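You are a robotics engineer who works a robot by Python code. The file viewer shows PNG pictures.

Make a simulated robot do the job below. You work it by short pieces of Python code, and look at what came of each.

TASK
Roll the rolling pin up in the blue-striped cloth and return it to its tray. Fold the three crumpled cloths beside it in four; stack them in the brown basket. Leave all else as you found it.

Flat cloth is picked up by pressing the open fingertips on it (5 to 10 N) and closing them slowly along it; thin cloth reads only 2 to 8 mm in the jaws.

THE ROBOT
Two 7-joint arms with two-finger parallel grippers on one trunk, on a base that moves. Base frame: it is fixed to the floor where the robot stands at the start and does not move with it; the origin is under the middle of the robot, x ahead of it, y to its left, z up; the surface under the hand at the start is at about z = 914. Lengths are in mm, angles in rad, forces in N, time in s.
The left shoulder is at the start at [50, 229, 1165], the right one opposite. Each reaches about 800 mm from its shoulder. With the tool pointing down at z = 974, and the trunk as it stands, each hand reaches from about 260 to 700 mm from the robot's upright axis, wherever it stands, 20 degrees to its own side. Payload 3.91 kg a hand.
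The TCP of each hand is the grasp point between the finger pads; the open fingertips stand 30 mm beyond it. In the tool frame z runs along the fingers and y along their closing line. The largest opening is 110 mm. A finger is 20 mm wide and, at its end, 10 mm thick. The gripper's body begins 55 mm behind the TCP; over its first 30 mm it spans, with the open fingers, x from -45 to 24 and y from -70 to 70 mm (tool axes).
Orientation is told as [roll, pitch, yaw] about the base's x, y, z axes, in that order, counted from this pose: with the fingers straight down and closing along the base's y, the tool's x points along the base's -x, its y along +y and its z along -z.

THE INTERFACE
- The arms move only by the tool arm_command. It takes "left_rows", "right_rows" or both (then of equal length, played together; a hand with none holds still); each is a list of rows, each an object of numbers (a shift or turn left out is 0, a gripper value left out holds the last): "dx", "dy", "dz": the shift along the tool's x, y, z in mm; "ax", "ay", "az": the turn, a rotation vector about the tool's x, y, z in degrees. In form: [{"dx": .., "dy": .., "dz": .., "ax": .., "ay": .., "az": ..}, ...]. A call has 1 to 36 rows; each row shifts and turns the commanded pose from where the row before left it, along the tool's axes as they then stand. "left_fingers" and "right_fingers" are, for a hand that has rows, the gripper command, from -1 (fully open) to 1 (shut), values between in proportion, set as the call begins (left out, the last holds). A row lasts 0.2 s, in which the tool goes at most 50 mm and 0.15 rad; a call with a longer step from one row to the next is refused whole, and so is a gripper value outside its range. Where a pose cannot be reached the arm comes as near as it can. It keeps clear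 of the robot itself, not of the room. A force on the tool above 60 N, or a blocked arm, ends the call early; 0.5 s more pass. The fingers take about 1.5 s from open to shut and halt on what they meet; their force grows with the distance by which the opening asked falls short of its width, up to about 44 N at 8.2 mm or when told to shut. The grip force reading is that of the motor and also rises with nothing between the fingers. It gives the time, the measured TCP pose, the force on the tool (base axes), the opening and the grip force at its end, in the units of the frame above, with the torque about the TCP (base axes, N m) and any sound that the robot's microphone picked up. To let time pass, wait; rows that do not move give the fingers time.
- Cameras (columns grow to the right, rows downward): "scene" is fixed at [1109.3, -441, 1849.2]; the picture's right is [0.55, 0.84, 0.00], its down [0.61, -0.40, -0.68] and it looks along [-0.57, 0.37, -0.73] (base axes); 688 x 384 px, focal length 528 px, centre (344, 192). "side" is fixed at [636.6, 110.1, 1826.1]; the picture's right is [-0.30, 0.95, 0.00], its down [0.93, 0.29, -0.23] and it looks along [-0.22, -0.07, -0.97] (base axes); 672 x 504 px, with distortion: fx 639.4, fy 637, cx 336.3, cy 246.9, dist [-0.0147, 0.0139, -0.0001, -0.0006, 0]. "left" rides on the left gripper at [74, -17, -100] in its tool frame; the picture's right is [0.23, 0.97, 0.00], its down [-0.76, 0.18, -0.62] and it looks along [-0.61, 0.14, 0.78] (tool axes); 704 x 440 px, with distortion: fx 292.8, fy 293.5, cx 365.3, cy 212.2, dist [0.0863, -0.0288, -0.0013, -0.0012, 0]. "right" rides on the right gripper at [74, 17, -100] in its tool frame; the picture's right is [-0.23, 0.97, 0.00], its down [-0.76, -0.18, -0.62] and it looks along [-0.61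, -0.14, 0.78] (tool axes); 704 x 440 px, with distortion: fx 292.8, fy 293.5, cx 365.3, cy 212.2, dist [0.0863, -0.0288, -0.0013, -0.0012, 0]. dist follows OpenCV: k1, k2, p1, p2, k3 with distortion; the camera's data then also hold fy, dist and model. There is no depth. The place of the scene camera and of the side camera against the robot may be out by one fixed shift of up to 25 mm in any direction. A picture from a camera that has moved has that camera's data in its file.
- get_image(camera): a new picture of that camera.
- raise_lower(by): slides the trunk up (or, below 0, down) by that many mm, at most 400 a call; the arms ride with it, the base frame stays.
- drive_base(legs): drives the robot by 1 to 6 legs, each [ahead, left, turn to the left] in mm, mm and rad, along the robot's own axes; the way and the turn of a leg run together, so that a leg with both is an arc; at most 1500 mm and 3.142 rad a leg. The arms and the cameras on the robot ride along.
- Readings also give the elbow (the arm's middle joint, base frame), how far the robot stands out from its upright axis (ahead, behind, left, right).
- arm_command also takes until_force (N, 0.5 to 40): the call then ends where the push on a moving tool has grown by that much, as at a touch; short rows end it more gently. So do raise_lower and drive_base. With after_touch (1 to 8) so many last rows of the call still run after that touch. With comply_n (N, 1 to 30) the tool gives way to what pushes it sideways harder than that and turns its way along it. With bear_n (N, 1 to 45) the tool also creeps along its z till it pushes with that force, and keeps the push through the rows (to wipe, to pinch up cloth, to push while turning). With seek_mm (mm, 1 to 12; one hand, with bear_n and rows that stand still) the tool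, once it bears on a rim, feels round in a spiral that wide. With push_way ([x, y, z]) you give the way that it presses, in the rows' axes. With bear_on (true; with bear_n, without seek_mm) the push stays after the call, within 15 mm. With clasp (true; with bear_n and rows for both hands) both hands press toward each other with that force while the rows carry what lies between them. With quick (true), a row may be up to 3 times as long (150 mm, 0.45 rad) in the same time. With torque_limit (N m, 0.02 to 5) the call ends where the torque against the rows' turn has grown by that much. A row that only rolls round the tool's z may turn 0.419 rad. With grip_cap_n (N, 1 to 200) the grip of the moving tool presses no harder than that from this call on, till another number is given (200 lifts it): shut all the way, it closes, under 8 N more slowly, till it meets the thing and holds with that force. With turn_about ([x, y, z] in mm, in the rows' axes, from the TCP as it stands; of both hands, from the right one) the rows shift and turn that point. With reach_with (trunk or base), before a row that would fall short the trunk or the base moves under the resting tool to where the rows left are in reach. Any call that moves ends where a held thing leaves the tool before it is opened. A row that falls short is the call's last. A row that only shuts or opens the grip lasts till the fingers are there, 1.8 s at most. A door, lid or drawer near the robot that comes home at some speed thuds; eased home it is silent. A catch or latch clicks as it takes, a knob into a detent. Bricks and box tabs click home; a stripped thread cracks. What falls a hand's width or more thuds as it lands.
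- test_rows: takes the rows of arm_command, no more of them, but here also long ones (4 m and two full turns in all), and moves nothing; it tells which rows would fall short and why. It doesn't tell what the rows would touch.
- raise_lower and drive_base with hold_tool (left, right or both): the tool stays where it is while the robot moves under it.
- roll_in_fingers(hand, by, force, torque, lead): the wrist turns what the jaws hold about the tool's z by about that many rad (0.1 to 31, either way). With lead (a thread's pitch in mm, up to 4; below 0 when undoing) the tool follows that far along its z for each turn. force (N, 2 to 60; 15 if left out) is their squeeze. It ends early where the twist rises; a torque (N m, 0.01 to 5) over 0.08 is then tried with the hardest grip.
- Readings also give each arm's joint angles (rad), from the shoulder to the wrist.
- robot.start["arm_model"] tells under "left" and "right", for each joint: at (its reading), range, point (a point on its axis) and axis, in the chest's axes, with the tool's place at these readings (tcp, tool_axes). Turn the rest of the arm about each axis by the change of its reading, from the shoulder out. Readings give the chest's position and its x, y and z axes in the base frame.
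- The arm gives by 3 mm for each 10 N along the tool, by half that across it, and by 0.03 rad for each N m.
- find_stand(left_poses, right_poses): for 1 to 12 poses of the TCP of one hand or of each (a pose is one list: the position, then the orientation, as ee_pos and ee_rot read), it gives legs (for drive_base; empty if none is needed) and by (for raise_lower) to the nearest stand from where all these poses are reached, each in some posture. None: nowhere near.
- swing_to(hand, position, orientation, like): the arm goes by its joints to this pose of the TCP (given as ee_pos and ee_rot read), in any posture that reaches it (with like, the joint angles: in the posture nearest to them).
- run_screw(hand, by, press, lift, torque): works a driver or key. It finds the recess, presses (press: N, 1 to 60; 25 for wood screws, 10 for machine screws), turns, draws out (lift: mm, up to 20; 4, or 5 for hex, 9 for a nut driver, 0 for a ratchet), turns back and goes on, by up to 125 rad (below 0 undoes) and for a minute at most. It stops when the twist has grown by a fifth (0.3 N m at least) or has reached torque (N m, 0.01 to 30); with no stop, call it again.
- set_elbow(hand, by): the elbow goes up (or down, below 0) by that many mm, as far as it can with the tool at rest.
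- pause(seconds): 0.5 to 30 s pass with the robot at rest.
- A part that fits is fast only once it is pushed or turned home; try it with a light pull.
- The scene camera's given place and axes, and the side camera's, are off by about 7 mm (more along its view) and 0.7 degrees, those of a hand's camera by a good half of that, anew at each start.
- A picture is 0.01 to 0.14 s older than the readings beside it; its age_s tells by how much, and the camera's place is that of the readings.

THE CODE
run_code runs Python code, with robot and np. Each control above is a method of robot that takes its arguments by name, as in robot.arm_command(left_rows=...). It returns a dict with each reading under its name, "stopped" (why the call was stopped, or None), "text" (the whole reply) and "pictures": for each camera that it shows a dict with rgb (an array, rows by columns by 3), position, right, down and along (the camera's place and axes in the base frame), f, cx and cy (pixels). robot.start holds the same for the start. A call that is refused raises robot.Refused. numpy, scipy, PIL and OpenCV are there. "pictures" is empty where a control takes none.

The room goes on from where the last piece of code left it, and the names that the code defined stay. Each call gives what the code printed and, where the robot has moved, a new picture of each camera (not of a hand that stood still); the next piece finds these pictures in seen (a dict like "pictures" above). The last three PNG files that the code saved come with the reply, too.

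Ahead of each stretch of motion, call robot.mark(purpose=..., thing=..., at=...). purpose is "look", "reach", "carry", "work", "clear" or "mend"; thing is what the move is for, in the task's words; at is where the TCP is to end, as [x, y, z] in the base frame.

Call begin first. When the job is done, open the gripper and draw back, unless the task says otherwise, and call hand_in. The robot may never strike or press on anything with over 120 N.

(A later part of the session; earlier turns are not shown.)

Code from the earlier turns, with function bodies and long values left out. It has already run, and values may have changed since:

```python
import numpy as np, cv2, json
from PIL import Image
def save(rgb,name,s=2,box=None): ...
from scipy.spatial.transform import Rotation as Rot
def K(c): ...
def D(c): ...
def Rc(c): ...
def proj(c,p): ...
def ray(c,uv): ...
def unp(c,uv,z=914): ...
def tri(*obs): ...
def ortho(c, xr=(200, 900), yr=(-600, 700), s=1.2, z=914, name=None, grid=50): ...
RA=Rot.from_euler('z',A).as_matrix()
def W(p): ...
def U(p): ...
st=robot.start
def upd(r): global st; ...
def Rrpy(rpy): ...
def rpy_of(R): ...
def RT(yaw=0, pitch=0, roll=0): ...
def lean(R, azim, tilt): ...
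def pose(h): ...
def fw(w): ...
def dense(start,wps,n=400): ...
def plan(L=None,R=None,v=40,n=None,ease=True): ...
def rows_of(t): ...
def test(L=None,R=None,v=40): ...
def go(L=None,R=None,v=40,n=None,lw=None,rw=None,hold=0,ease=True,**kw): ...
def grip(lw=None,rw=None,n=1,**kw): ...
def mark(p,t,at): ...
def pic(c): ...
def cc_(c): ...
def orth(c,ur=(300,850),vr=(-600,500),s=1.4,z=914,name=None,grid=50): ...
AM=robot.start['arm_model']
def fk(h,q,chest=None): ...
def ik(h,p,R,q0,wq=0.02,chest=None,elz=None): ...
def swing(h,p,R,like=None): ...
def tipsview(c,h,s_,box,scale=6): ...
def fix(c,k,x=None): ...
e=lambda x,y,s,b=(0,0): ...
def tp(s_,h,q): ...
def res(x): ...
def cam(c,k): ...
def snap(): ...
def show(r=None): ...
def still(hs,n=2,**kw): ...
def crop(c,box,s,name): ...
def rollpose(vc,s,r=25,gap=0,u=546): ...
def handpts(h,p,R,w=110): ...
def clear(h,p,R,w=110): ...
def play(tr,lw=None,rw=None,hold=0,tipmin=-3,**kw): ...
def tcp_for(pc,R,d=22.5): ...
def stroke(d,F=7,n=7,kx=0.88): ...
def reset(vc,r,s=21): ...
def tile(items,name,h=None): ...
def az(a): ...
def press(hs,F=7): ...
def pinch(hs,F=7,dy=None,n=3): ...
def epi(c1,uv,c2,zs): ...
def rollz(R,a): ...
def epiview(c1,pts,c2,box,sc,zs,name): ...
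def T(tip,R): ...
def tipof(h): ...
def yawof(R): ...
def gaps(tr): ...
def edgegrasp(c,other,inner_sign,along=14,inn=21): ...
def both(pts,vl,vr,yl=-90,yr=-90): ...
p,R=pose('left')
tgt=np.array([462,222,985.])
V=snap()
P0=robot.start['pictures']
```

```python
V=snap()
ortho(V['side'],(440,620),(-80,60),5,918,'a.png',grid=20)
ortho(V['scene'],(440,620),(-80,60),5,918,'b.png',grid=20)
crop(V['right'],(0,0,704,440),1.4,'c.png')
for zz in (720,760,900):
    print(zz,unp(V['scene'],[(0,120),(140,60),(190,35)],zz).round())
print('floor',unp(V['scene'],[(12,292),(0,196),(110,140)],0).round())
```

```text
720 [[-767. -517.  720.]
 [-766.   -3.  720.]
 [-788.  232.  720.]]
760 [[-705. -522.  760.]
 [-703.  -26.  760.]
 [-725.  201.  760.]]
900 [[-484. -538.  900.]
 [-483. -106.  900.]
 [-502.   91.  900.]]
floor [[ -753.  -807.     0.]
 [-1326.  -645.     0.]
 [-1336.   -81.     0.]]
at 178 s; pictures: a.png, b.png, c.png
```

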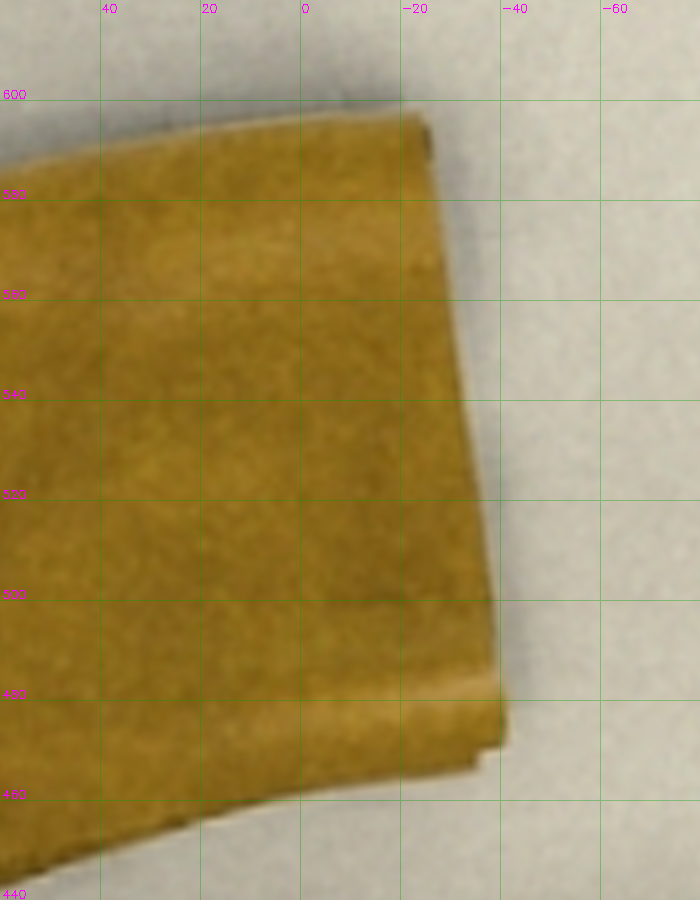

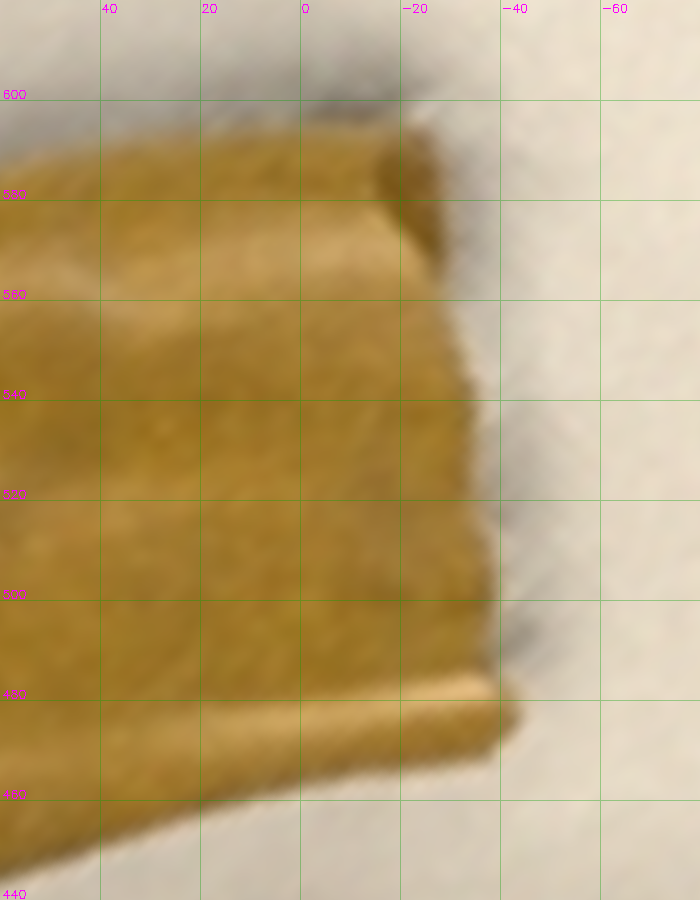

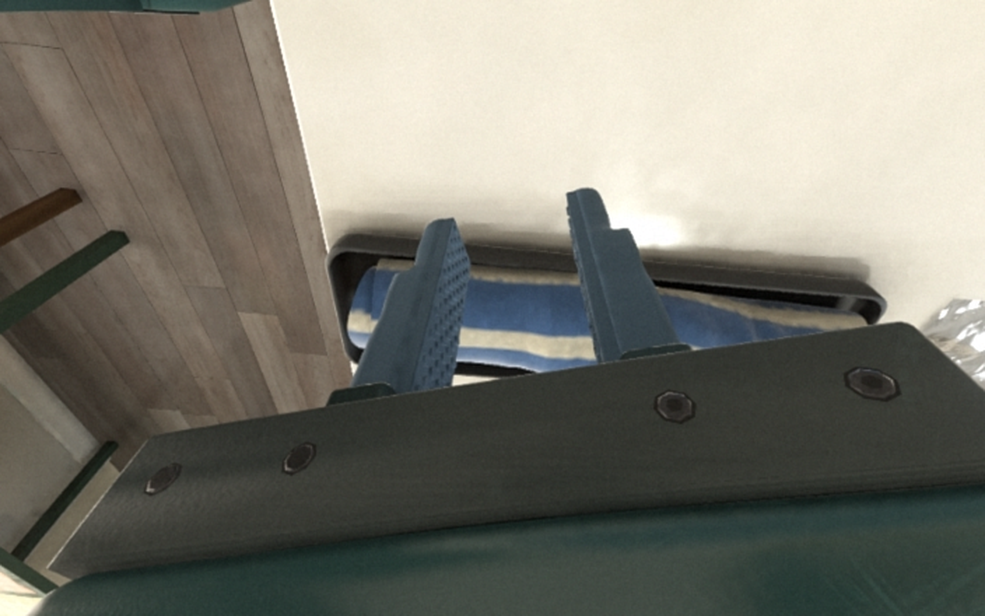

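```python
def pairR(th,out=10,fwd=0):
    # th: azimuth from near(left) hand to far(right) hand; fwd: lean of fingers toward th+90
    Rl=lean(lean(RT(th),th,out),th+90,fwd); Rr=lean(lean(RT(th-180),th+180,out),th+90,fwd); return Rl,Rr
def pair(c,th,sep,out=10,fwd=0):
    Rl,Rr=pairR(th,out,fwd);d=np.r_[az(th)[:2],0]*sep/2
    return T(np.array(c,float)-d,Rl),T(np.array(c,float)+d,Rr)
c0=np.array([532,-15.5,0])
for out in (6,10,14):
    l1,r1=pair(c0+[0,0,950],7.5,96,out,3); l2,r2=pair(c0+[0,0,917],7.5,96,out,3)
    print('--',out)
    test(L=[((455,90,1000),RT(12)),l1,l2],R=[((560,-110,1030),RT(-130)),r1,r2])
def P6(pr): return W(pr[0]).tolist()+rpy_of(RA@pr[1]).tolist()
ps=[pair((499,665,1205),0,96,10,30),pair((499,500,1040),0,96,10,0),pair((499,645,926),0,96,10,20)]
r=robot.find_stand(left_poses=[P6(p[0]) for p in ps],right_poses=[P6(p[1]) for p in ps]);print(r['text'])
```

```text
-- 6
every row is in reach
-- 10
every row is in reach
-- 14
every row is in reach
legs: [[75.0, 375.0, 0.0], [0.0, 0.0, 0.262]]
by: 100.0
at 178 s; pictures: scene, side
```

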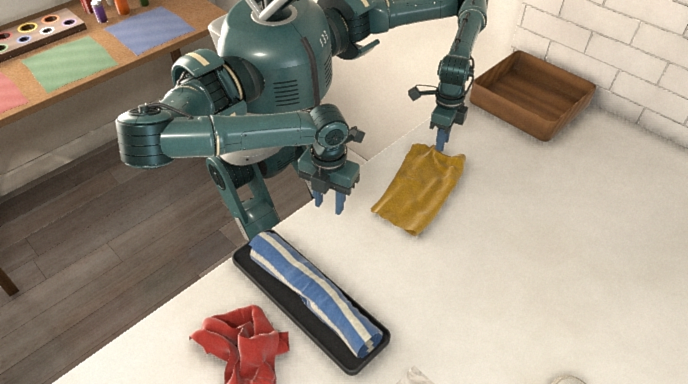

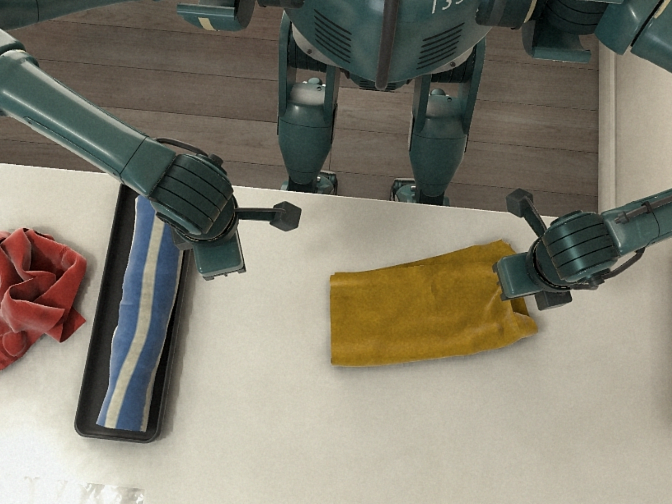

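```python
def Rz(d): return Rot.from_euler('z',d,degrees=True).as_matrix()
def stand():
    c=U(st['chest position']);Cx=RA.T@np.array(st['chest axes']).T
    return np.r_[c[:2],0],np.degrees(np.arctan2(Cx[1,0],Cx[0,0]))
def virt(pr,ax,hd,dz=0):
    c,h0=stand();M=Rz(h0-hd)
    return (M@(pr[0]-np.r_[ax,dz])+c,M@pr[1])
def unvirt(p,ax,hd,dz=0):
    c,h0=stand();return Rz(hd-h0)@(p-c)+np.r_[ax,dz]
def chk(ps,ax,hd,dz=0,q=None):
    q=q or {h:st[h+'_joint angles'] for h in('left','right')};q=dict(q)
    for pr in ps:
        s=''
        for h,x in zip(('left','right'),pr):
            p,R=virt(x,ax,hd,dz);qq,e1,e2,el=ik(h,p,R,q[h]);q[h]=qq
            s+=f' | {h[0]} {qq} {e1} {e2} el {unvirt(el,ax,hd,dz).round()}'
        print(s)
g=pair(c0+[0,0,917],7.5,96,10,3)
q0={h:ik(h,*x,st[h+'_joint angles'])[0] for h,x in zip(('left','right'),g)}
print(q0, [AM[h]['range'] for h in AM if h in('left','right')])
ps=[pair((499,560,1290),0,96,10,35),pair((499,665,1205),0,96,10,30),pair((499,580,1120),0,96,10,15),pair((499,500,1040),0,96,10,0),pair((499,580,1000),0,96,10,10),pair((499,645,926),0,96,10,20)]
for ax,hd,dz in [((83,170),60,50),((83,220),55,50),((83,220),70,50),((100,200),65,0)]:
    print(ax,hd,dz);chk(ps,ax,hd,dz,q0)
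```

```text
{'left': array([ 1.66,  0.15, -1.75,  1.78,  1.46, -1.47,  1.76]), 'right': array([ 1.86,  0.05, -2.2 ,  1.17, -0.86,  1.26,  0.72])} [[[-1.15192, 2.96706], [-0.40143, 2.56563], [-2.56563, 2.56563], [0.03491, 2.51327], [-2.86234, 2.86234], [-2.00713, 2.00713], [-3.00197, 3.00197]], [[-1.15192, 2.96706], [-0.40143, 2.56563], [-2.56563, 2.56563], [0.03491, 2.51327], [-2.86234, 2.86234], [-2.00713, 2.00713], [-3.00197, 3.00197]]]
(83, 170) 60 50
 | l [ 2.2  -0.32 -1.56  0.84  1.52 -1.7   0.01] 0.1 0.0 el [ 126.  472. 1384.] | r [ 2.48  0.7  -2.22  1.33 -0.71  1.16  1.42] 0.0 0.0 el [ 550.  145. 1402.]
 | l [ 1.98 -0.21 -1.65  0.76  1.47 -1.53 -0.13] 0.0 0.0 el [ 120.  523. 1332.] | r [ 2.15  0.4  -2.19  0.91 -0.67  1.15  1.32] 0.0 0.0 el [ 523.  264. 1363.]
 | l [ 1.86 -0.16 -1.6   1.02  1.57 -1.51  0.11] 0.0 0.0 el [ 115.  545. 1299.] | r [ 2.19  0.53 -2.32  1.23 -0.72  1.18  1.41] 0.0 0.0 el [ 547.  228. 1363.]
 | l [ 1.69 -0.15 -1.58  1.15  1.64 -1.42  0.26] 0.0 0.0 el [ 118.  556. 1249.] | r [ 2.17  0.58 -2.45  1.41 -0.77  1.22  1.47] 0.0 0.0 el [ 558.  217. 1352.]
 | l [ 1.65 -0.13 -1.7   1.06  1.51 -1.34  0.14] 0.0 0.0 el [ 113.  561. 1235.] | r [ 1.99  0.48 -2.38  1.21 -0.76  1.04  1.4 ] 0.0 0.0 el [ 551.  261. 1314.]
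 | l [ 1.54 -0.16 -1.85  0.91  1.34 -1.18  0.1 ] 0.0 0.0 el [ 121.  555. 1198.] | r [ 1.74  0.39 -2.3   1.   -0.75  0.82  1.28] 0.0 0.0 el [ 542.  298. 1249.]
(83, 220) 55 50
 | l [ 2.22 -0.25 -1.54  1.02  1.54 -1.79  0.19] 0.1 0.0 el [ 137.  529. 1394.] | r [ 2.5   0.73 -2.19  1.41 -0.7   1.16  1.41] 0.0 0.0 el [ 546.  144. 1402.]
 | l [ 2.02 -0.07 -1.64  1.07  1.47 -1.61  0.1 ] 0.0 0.0 el [ 118.  595. 1346.] | r [ 2.19  0.43 -2.17  1.08 -0.68  1.11  1.34] 0.0 0.0 el [ 532.  262. 1373.]
 | l [ 1.88 -0.07 -1.6   1.24  1.57 -1.55  0.33] 0.0 0.0 el [ 125.  610. 1306.] | r [ 2.23  0.54 -2.3   1.35 -0.74  1.15  1.42] 0.0 0.0 el [ 549.  229. 1370.]
 | l [ 1.7  -0.08 -1.59  1.34  1.62 -1.42  0.47] 0.0 0.0 el [ 136.  616. 1253.] | r [ 2.21  0.59 -2.44  1.52 -0.8   1.2   1.47] 0.0 0.0 el [ 560.  218. 1359.]
 | l [ 1.67 -0.04 -1.71  1.29  1.48 -1.36  0.37] 0.0 0.0 el [ 126.  627. 1243.] | r [ 2.02  0.49 -2.37  1.34 -0.8   1.    1.41] 0.0 0.0 el [ 557.  264. 1323.]
 | l [ 1.58 -0.04 -1.87  1.19  1.29 -1.23  0.35] 0.0 0.0 el [ 128.  626. 1209.] | r [ 1.78  0.41 -2.3   1.16 -0.8   0.77  1.31] 0.0 0.0 el [ 553.  303. 1261.]
(83, 220) 70 50
 | l [ 2.33 -0.32 -1.57  1.09  1.69 -1.54  0.13] 40.3 0.085 el [  66.  501. 1413.] | r [ 2.63  1.15 -2.09  1.64 -1.03  1.38  1.66] 0.0 0.0 el [ 602.  168. 1333.]
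 | l [ 2.01 -0.32 -1.57  0.91  1.46 -1.49 -0.04] 23.7 0.05 el [  84.  550. 1336.] | r [ 2.31  0.9  -2.11  1.41 -1.    1.17  1.57] 0.0 0.0 el [ 588.  260. 1345.]
 | l [ 1.89 -0.32 -1.57  1.07  1.59 -1.46  0.16] 19.4 0.041 el [  88.  562. 1304.] | r [ 2.33  1.04 -2.23  1.64 -1.07  1.29  1.65] 0.0 0.0 el [ 604.  224. 1322.]
 | l [ 1.7  -0.32 -1.57  1.19  1.64 -1.37  0.3 ] 20.3 0.042 el [  92.  573. 1250.] | r [ 2.3   1.14 -2.35  1.78 -1.14  1.39  1.7 ] 0.0 0.0 el [ 614.  203. 1299.]
 | l [ 1.57 -0.32 -1.57  1.07  1.36 -1.4   0.17] 14.9 0.031 el [  93.  576. 1213.] | r [ 2.1   1.01 -2.3   1.64 -1.14  1.1   1.64] 0.0 0.0 el [ 609.  253. 1292.]
 | l [ 1.36 -0.32 -1.57  0.95  1.   -1.33  0.08] 16.1 0.033 el [  91.  569. 1153.] | r [ 1.84  0.9  -2.26  1.49 -1.16  0.76  1.56] 0.0 0.0 el [ 602.  299. 1256.]
(100, 200) 65 0
 | l [ 2.37 -0.32 -1.57  0.88  1.7  -1.67 -0.01] 18.0 0.038 el [ 104.  474. 1370.] | r [ 2.67  0.83 -2.23  1.41 -0.77  1.3   1.54] 0.0 0.0 el [ 572.  157. 1355.]
 | l [ 2.09 -0.32 -1.58  0.69  1.53 -1.59 -0.19] 1.3 0.003 el [ 125.  519. 1306.] | r [ 2.35  0.59 -2.21  1.15 -0.74  1.19  1.46] 0.0 0.0 el [ 557.  262. 1342.]
 | l [ 1.96 -0.26 -1.53  0.98  1.64 -1.58  0.1 ] 0.0 0.0 el [ 118.  547. 1277.] | r [ 2.4   0.72 -2.34  1.45 -0.8   1.26  1.55] 0.0 0.0 el [ 579.  224. 1333.]
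 | l [ 1.79 -0.24 -1.52  1.16  1.72 -1.48  0.28] 0.0 0.0 el [ 121.  565. 1229.] | r [ 2.4   0.8  -2.47  1.64 -0.86  1.32  1.61] 0.0 0.0 el [ 592.  206. 1318.]
 | l [ 1.75 -0.21 -1.65  1.11  1.58 -1.4   0.17] 0.0 0.0 el [ 114.  573. 1216.] | r [ 2.2   0.71 -2.41  1.51 -0.87  1.08  1.56] 0.0 0.0 el [ 590.  254. 1296.]
 | l [ 1.65 -0.22 -1.82  1.03  1.4  -1.25  0.15] 0.0 0.0 el [ 117.  577. 1182.] | r [ 1.97  0.64 -2.36  1.38 -0.91  0.78  1.49] 0.0 0.0 el [ 589.  295. 1250.]
at 178 s; pictures: none, as the robot has not moved
```

```python
c0=np.array([533,-15.5,0])
l1,r1=pair(c0+[0,0,955],7.5,96,10,3); l2,r2=pair(c0+[0,0,933],7.5,96,10,3)
mark('reach','yellow cloth',l2[0])
go(L=[((455,90,1000),RT(12)),l1,l2],R=[((570,-105,1030),RT(-135)),r1,r2],v=40,lw=40,rw=40)
show()
V=snap()
print(tipof('left'),tipof('right'))
tile([(V['left'],(200,40,560,280),1.8),(V['right'],(160,40,520,280),1.8)],'a.png')
```

```text
l [480.5 -24.6 960.5] rpy [ 3.3 -9.7  6.8] F [-0.1 -0.2  0.4] w 40.3 g 0.1 el [ 439.  256. 1202.] q [ 1.7   0.15 -1.76  1.78  1.5  -1.46  1.75]
r [584.6  -9.3 962. ] rpy [  -3.   -10.2 -171.5] F [-0.1 -0.1 -0.2] w 40.4 g 0.0 el [ 434. -230. 1248.] q [ 1.87  0.06 -2.16  1.17 -0.87  1.3   0.73]
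 t 182.2 chest [  83.   -2. 1167.] ['stops so far: 1, the hardest at 68 N']
[485.27002958 -22.29387192 930.97712348] [579.10964105  -8.54322854 932.51391663]
at 182 s; pictures: scene, right, left, side, a.png
```

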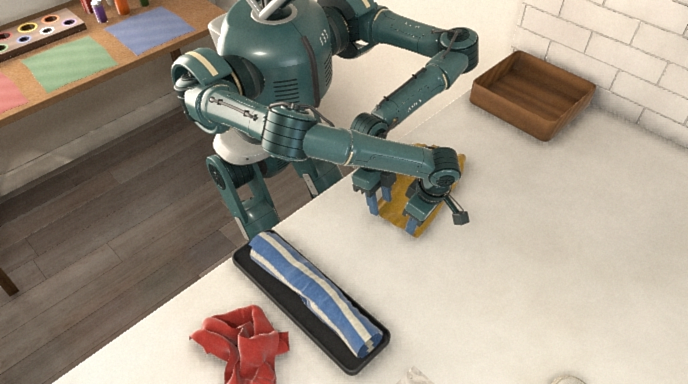

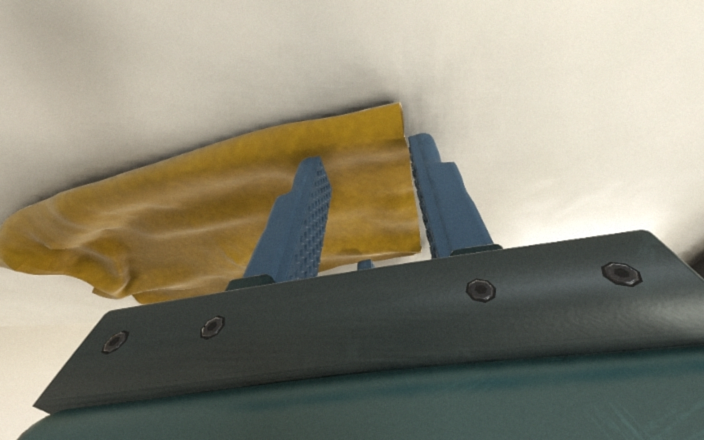

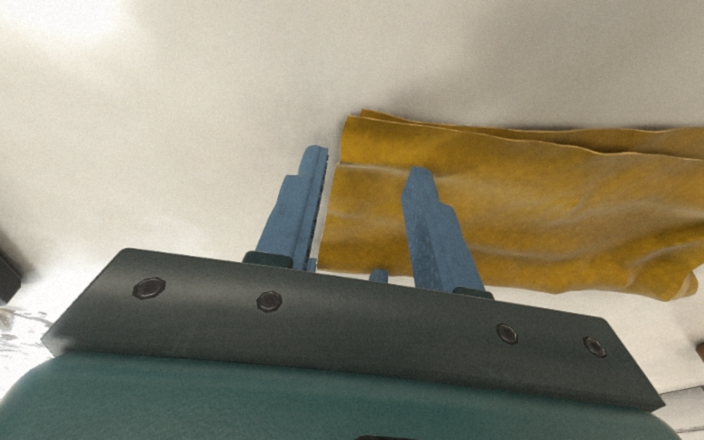

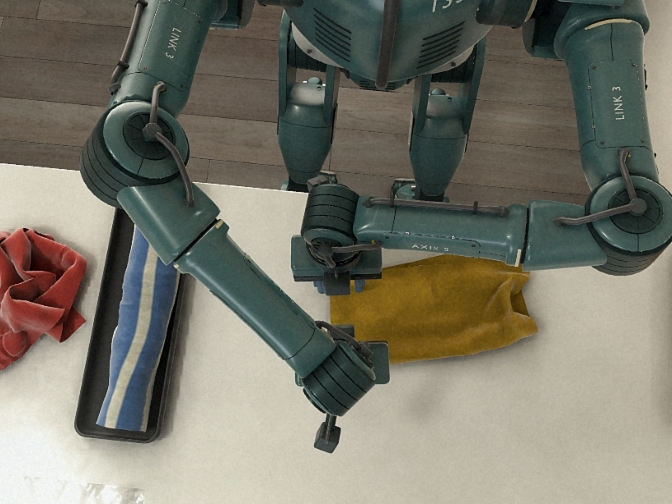

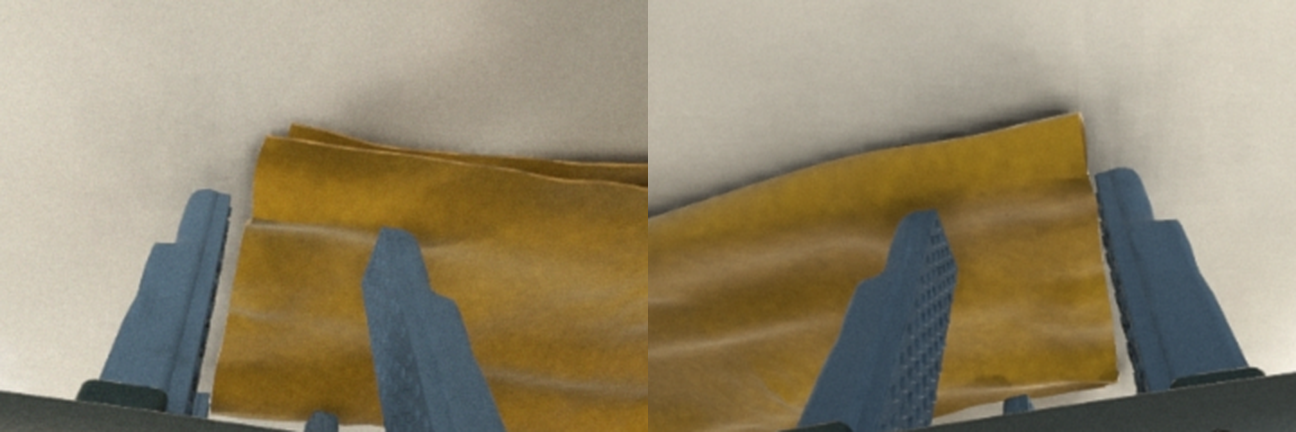

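```python
l2,r2=pair(c0+[0,-0.5,920.5],7.5,96,10,3)
mark('reach','yellow cloth',l2[0])
go(L=[l2],R=[r2],n=2)
pinch(['left','right'],7,dy={'left':16,'right':-16},n=4)
V=snap()
tile([(V['left'],(200,40,560,280),1.8),(V['right'],(160,40,520,280),1.8)],'a.png')
tl,tr_=tipof('left'),tipof('right');c1=(tl+tr_)/2;print(tl,tr_)
l3,r3=pair(c1+[0,12,50],7.5,np.linalg.norm(tl-tr_),10,3)
mark('work','yellow cloth',l3[0])
go(L=[l3],R=[r3],v=20);show()
V=snap()
tile([(V['left'],(200,0,560,280),1.8),(V['right'],(160,0,520,280),1.8)],'b.png')
crop(V['scene'],(330,120,500,250),5,'c.png')
```

```text
l [481.6 -23.7 945.6] rpy [  3.  -10.2   7.4] F [-0.2  0.1  7.6] w 40.3 g 0.3 el [ 440.  256. 1194.] q [ 1.67  0.15 -1.78  1.77  1.46 -1.44  1.76]
r [585.1 -10.1 946.5] rpy [  -3.1   -9.4 -172. ] F [2.5 0.2 5.5] w 40.4 g 0.0 el [ 436. -230. 1241.] q [ 1.85  0.06 -2.18  1.18 -0.89  1.25  0.74]
 t 184.5 chest [  82.   -2. 1167.] ['stops so far: 1, the hardest at 68 N']
l [479.7  -7.  946.3] rpy [  3.1 -10.3   7.2] F [-0.2  0.7  6.7] w 8.8 g 18.0 el [ 437.  273. 1195.] q [ 1.68  0.2  -1.78  1.83  1.45 -1.44  1.76]
r [582.2   6.  946.5] rpy [  -3.4   -9.6 -172.2] F [-0.4 -0.7  5.7] w 7.4 g 5.6 el [ 437. -219. 1237.] q [ 1.84  0.02 -2.16  1.15 -0.88  1.26  0.76]
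 t 186.6 chest [  82.   -2. 1167.] ['stops so far: 1, the hardest at 68 N']
[484.81994509  -4.7469879  916.82771208] [577.02165612   7.05722654 916.97558897]
l [480.9   4.6 993.8] rpy [ 2.7 -9.7  7.2] F [-0.2  0.   0.2] w 7.0 g 24.7 el [ 431.  289. 1217.] q [ 1.74  0.26 -1.7   1.86  1.55 -1.51  1.72]
r [582.6  18.4 993.4] rpy [  -2.8  -10.3 -172. ] F [ 0.   0.2 -0.6] w 3.4 g 20.4 el [ 431. -209. 1257.] q [ 1.9  -0.   -2.11  1.1  -0.84  1.37  0.76]
 t 188.3 chest [  83.   -2. 1167.] ['stops so far: 1, the hardest at 68 N']
at 188 s; pictures: scene, right, left, side, a.png, b.png, c.png
```

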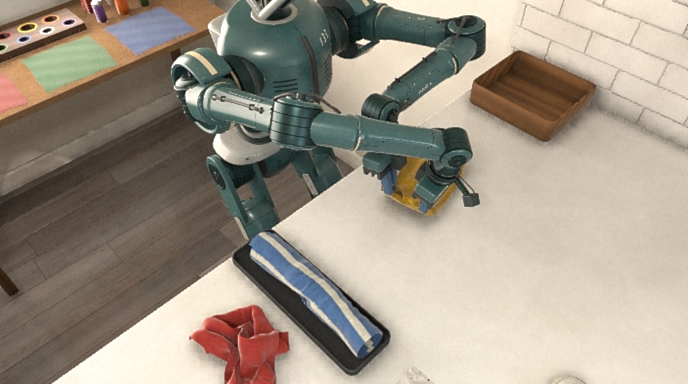

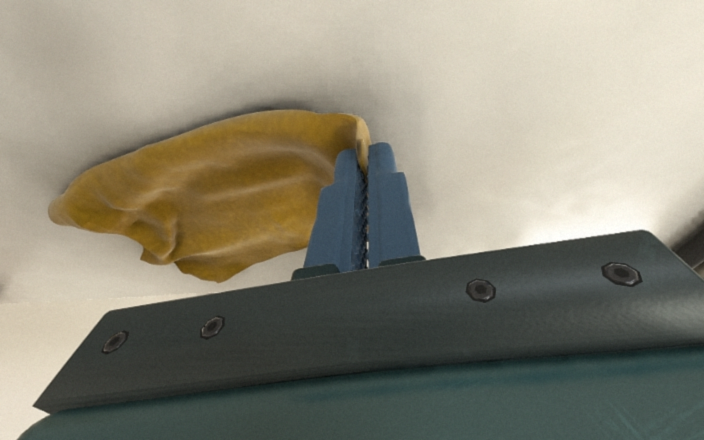

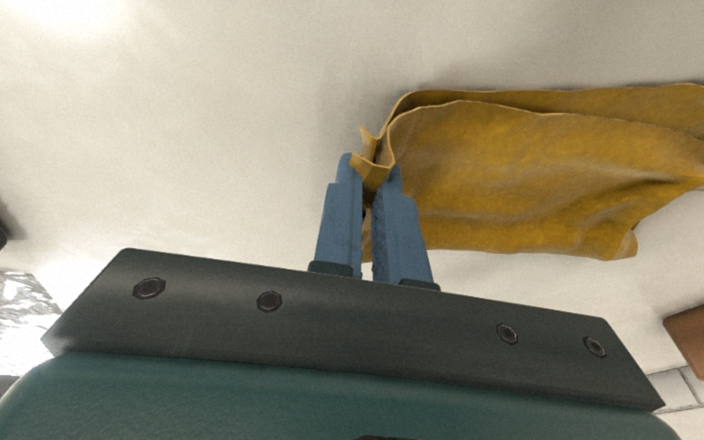

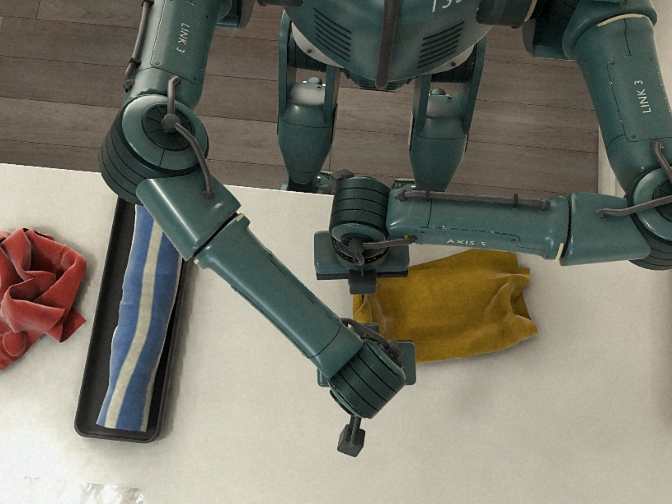

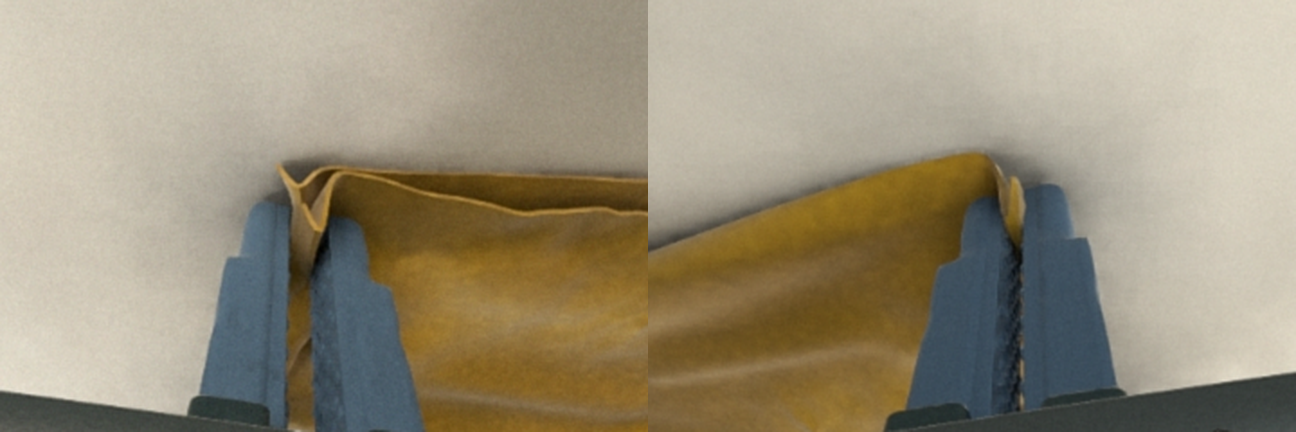

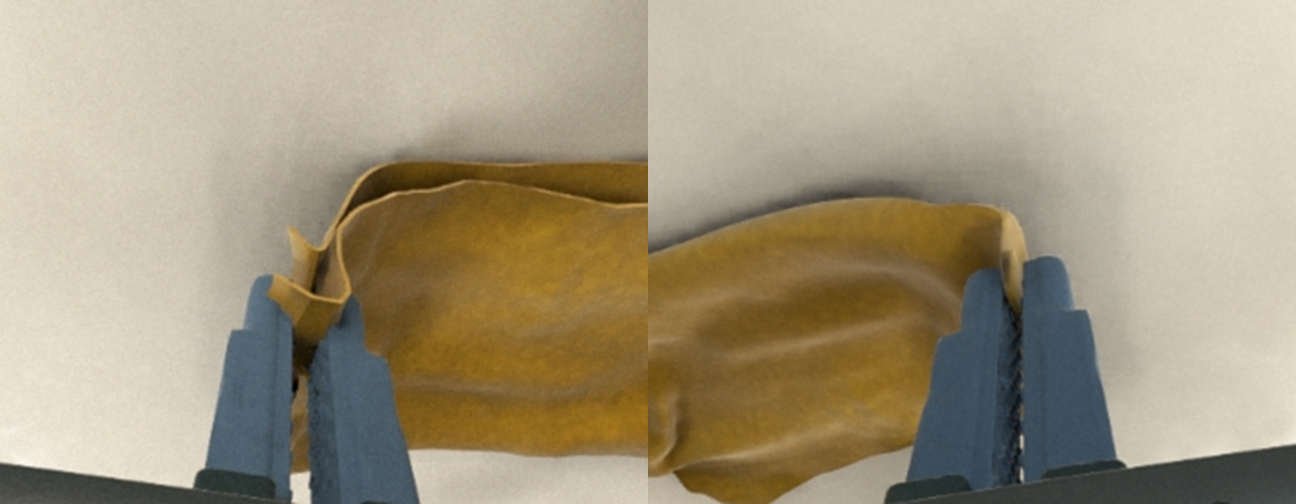

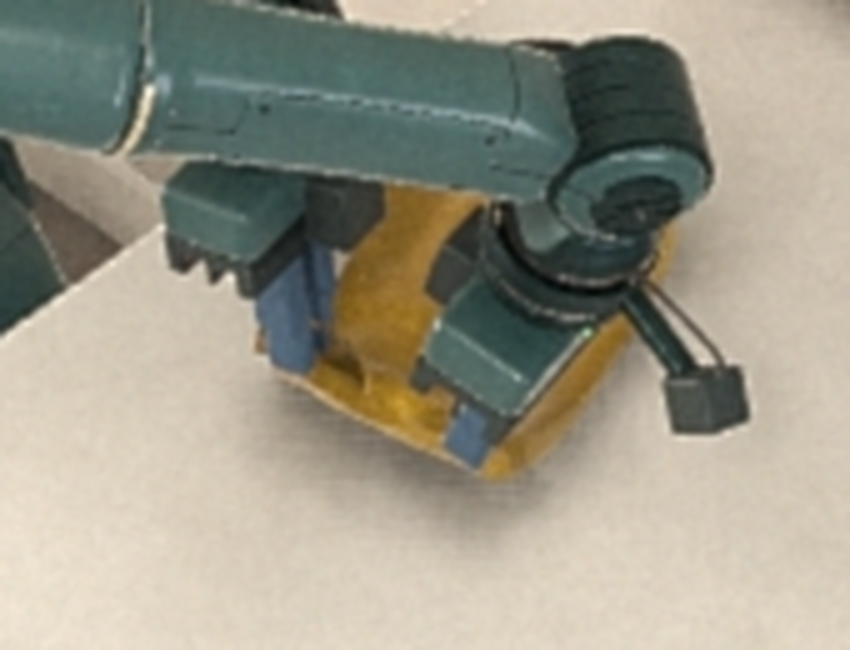

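```python
SEP=93
wp=[pair((528,55,1070),7.5,SEP,10,8),pair((535,70,1190),0,SEP,10,18),pair((560,10,1270),-28,SEP,10,26),pair((578,-50,1292),-49.4,SEP,10,30)]
L=[w[0] for w in wp];R_=[w[1] for w in wp]
r=test(L,R_,36)
if 'every row is in reach' in r['text']:
    mark('carry','yellow cloth',L[-1][0])
    tr=plan(L,R_,36);print(gaps(tr))
    play(tr,hold=2);show()
    V=snap()
    tile([(V['left'],(200,0,560,280),1.8),(V['right'],(160,0,520,280),1.8)],'b.png')
    crop(V['scene'],(280,20,520,250),4,'c.png')
```

```text
every row is in reach
[92, 92, 93, 93, 93, 93, 93, 93, 93, 92, 92, 92, 93, 93, 93, 93, 93, 93]
l [ 532.   -21.5 1317.7] rpy [ 30.4  -8.6 -54.7] F [-0.1  0.   0.4] w 6.2 g 21.5 el [ 328.  212. 1407.] q [ 2.47  0.01 -1.72  1.22  1.9  -1.74  0.2 ]
r [ 600.   -99.3 1317. ] rpy [-30.5  -8.6 135.6] F [-0.2  0.4 -0.2] w 3.4 g 19.9 el [ 320. -354. 1383.] q [ 2.47  0.47 -2.02  1.23 -0.65  1.33  1.5 ]
 t 192.2 chest [  83.   -2. 1167.] ['stops so far: 1, the hardest at 68 N']
at 193 s; pictures: scene, right, left, side, b.png, c.png
```

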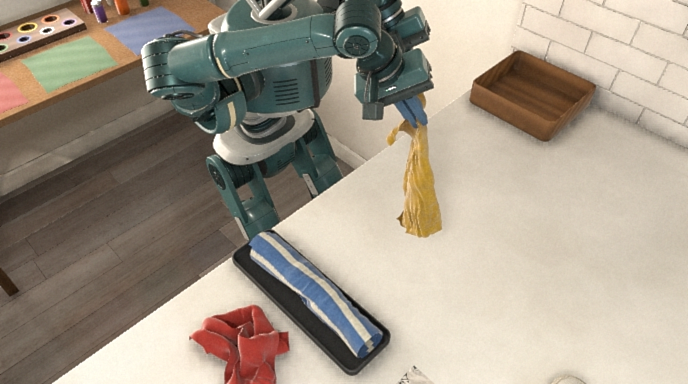

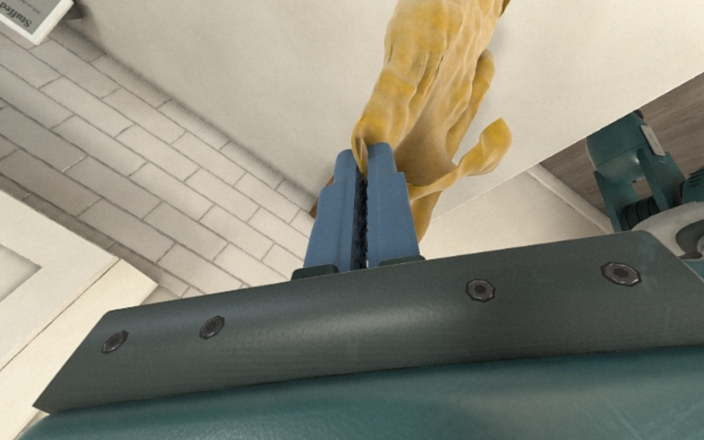

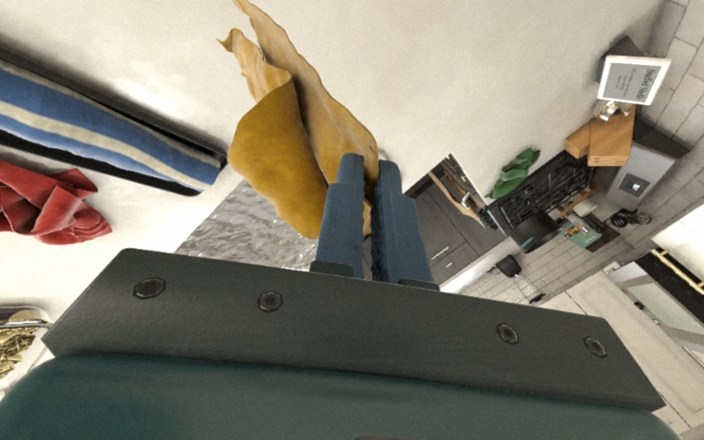

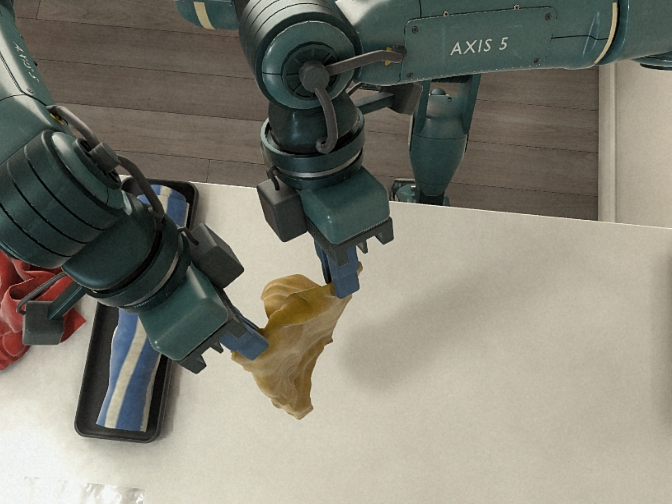

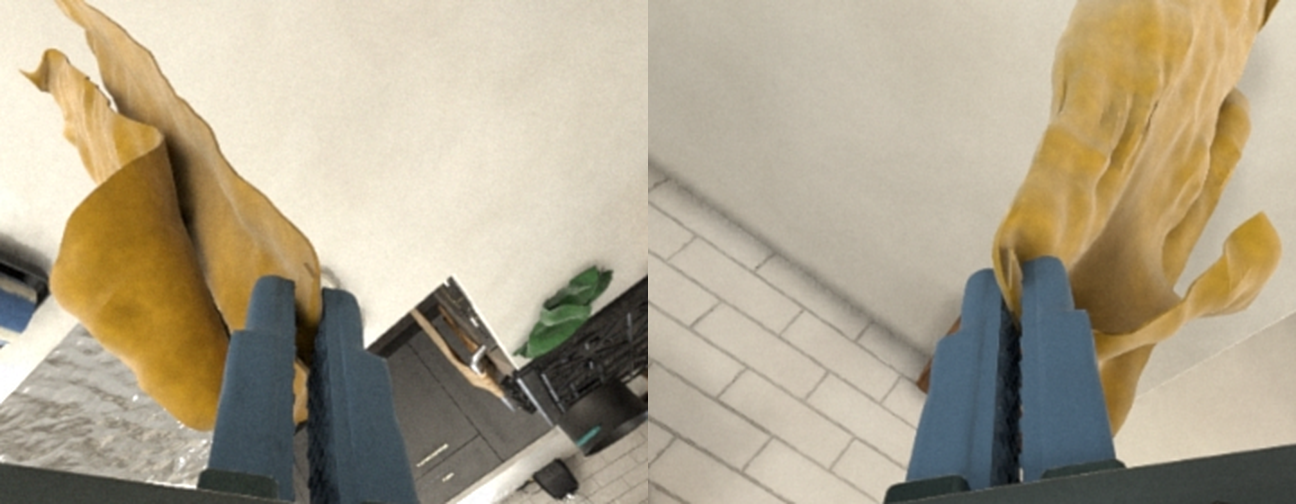

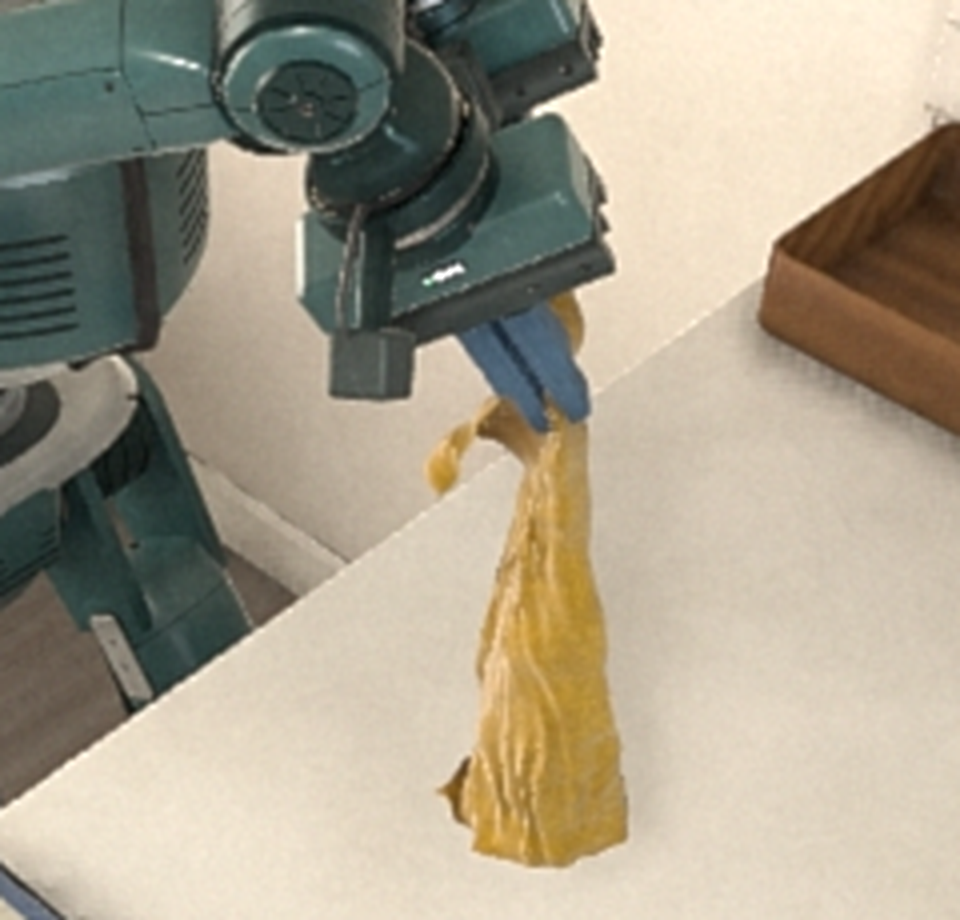

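```python
V=snap()
crop(V['left'],(180,0,460,280),3.4,'a.png')
crop(V['right'],(300,0,580,280),3.4,'b.png')
tile([(V['scene'],(370,80,470,250),5),(V['side'],(210,250,390,430),4.7)],'c.png')
```

```text
at 193 s; pictures: a.png, b.png, c.png
```

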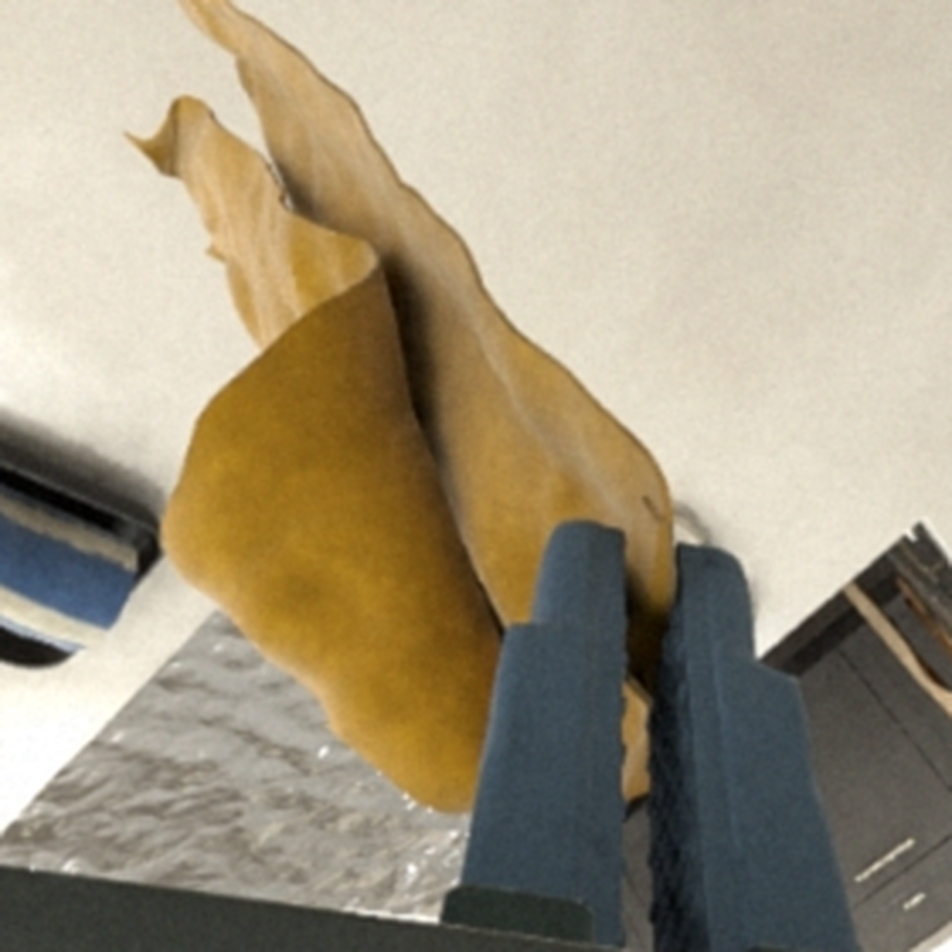

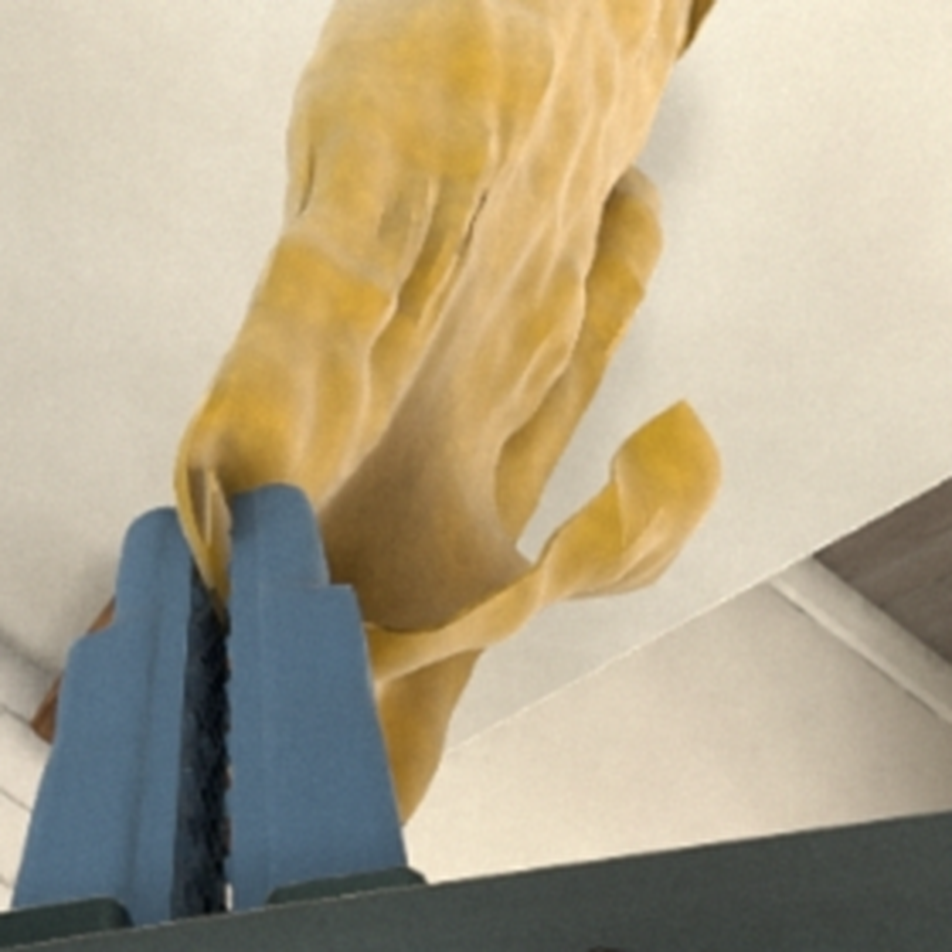

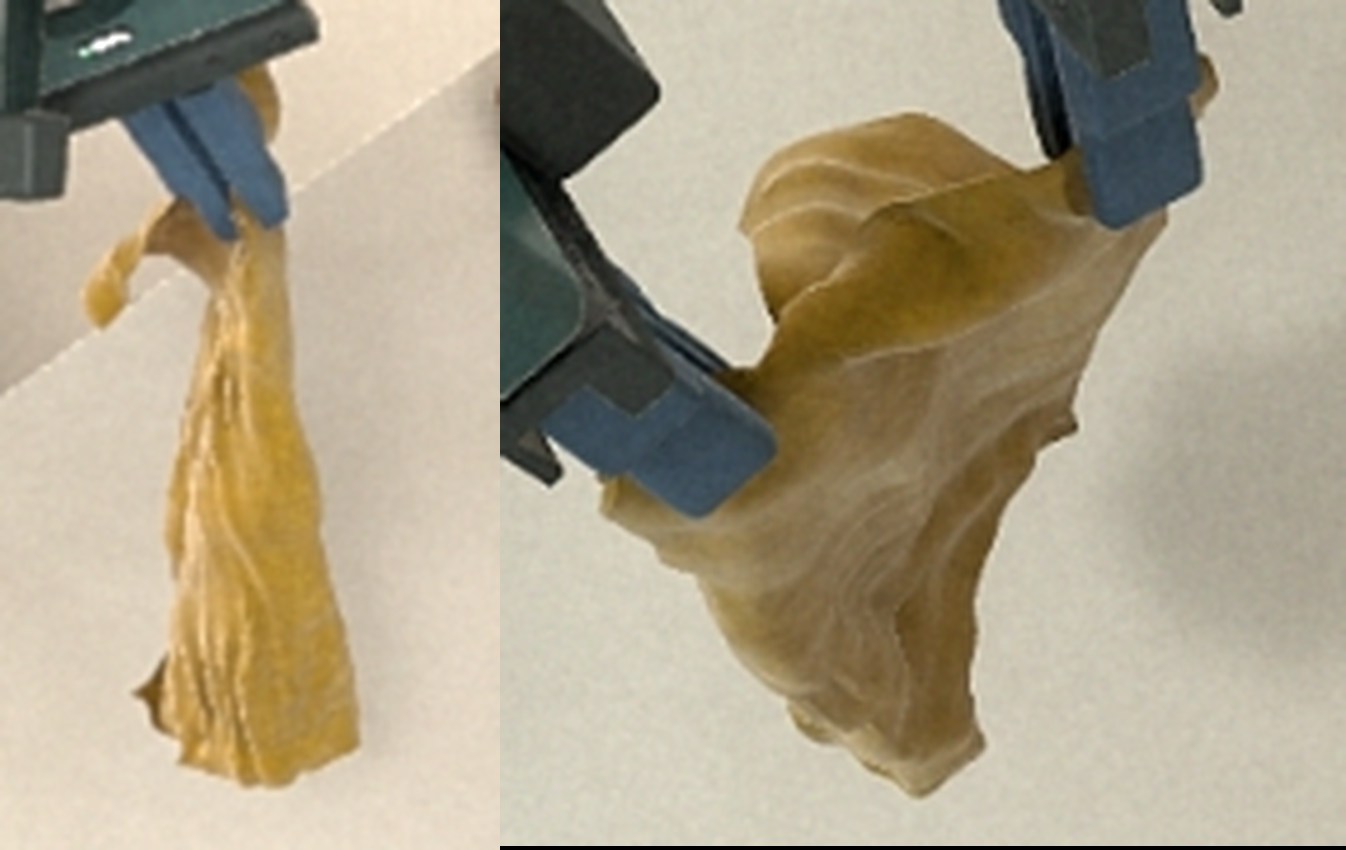

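```python
print(tri((V['scene'],(441,229)),(V['side'],(313,408.5))),tri((V['scene'],(424,236.5)),(V['side'],(299,419))))
TH=-49.4;nn=np.r_[az(TH+90)[:2],0];CC=np.array([560,50,914.5])
def sp(pts,th=None,cc=None,sep=None,out=10):
    th=TH if th is None else th;cc=CC if cc is None else np.array(cc,float);n_=np.r_[az(th+90)[:2],0]
    w=[pair(cc+n_*s+[0,0,h],th,sep or SEP,out,f) for s,h,f in pts]
    return [x[0] for x in w],[x[1] for x in w]
L,R_=sp([(60,345,28),(105,290,25),(80,252,22),(30,213,18),(-30,160,14),(-75,118,10)])
r=test(L,R_,28)
if 'every row is in reach' in r['text']:
    mark('work','yellow cloth',L[-1][0])
    go(L,R_,v=28,hold=1);show()
    V=snap()
    ortho(V['side'],(420,720),(-100,240),2.6,918,'a.png')
    crop(V['scene'],(340,110,520,270),5,'c.png')
```

```text
(array([ 659.5,  -37.9, 1012.9]), [2.4, 2.4]) (array([ 659.4,  -62.9, 1004.9]), [15.0, 15.0])
every row is in reach
l [ 465.6   37.3 1060.9] rpy [ 10.2  -9.8 -51. ] F [-0.2  0.   0.3] w 6.4 g 21.7 el [ 382.  330. 1318.] q [ 2.13  0.39 -1.86  2.04  1.76 -1.27  0.7 ]
r [ 532.   -42.  1061.2] rpy [-10.  -10.  132.3] F [ 0.3  0.3 -0.1] w 3.4 g 19.9 el [ 368. -318. 1352.] q [ 2.29  0.34 -2.25  1.73 -0.76  0.95  1.79]
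 t 197.7 chest [  83.   -2. 1166.] ['stops so far: 1, the hardest at 68 N']
at 198 s; pictures: scene, right, left, side, a.png, c.png
```

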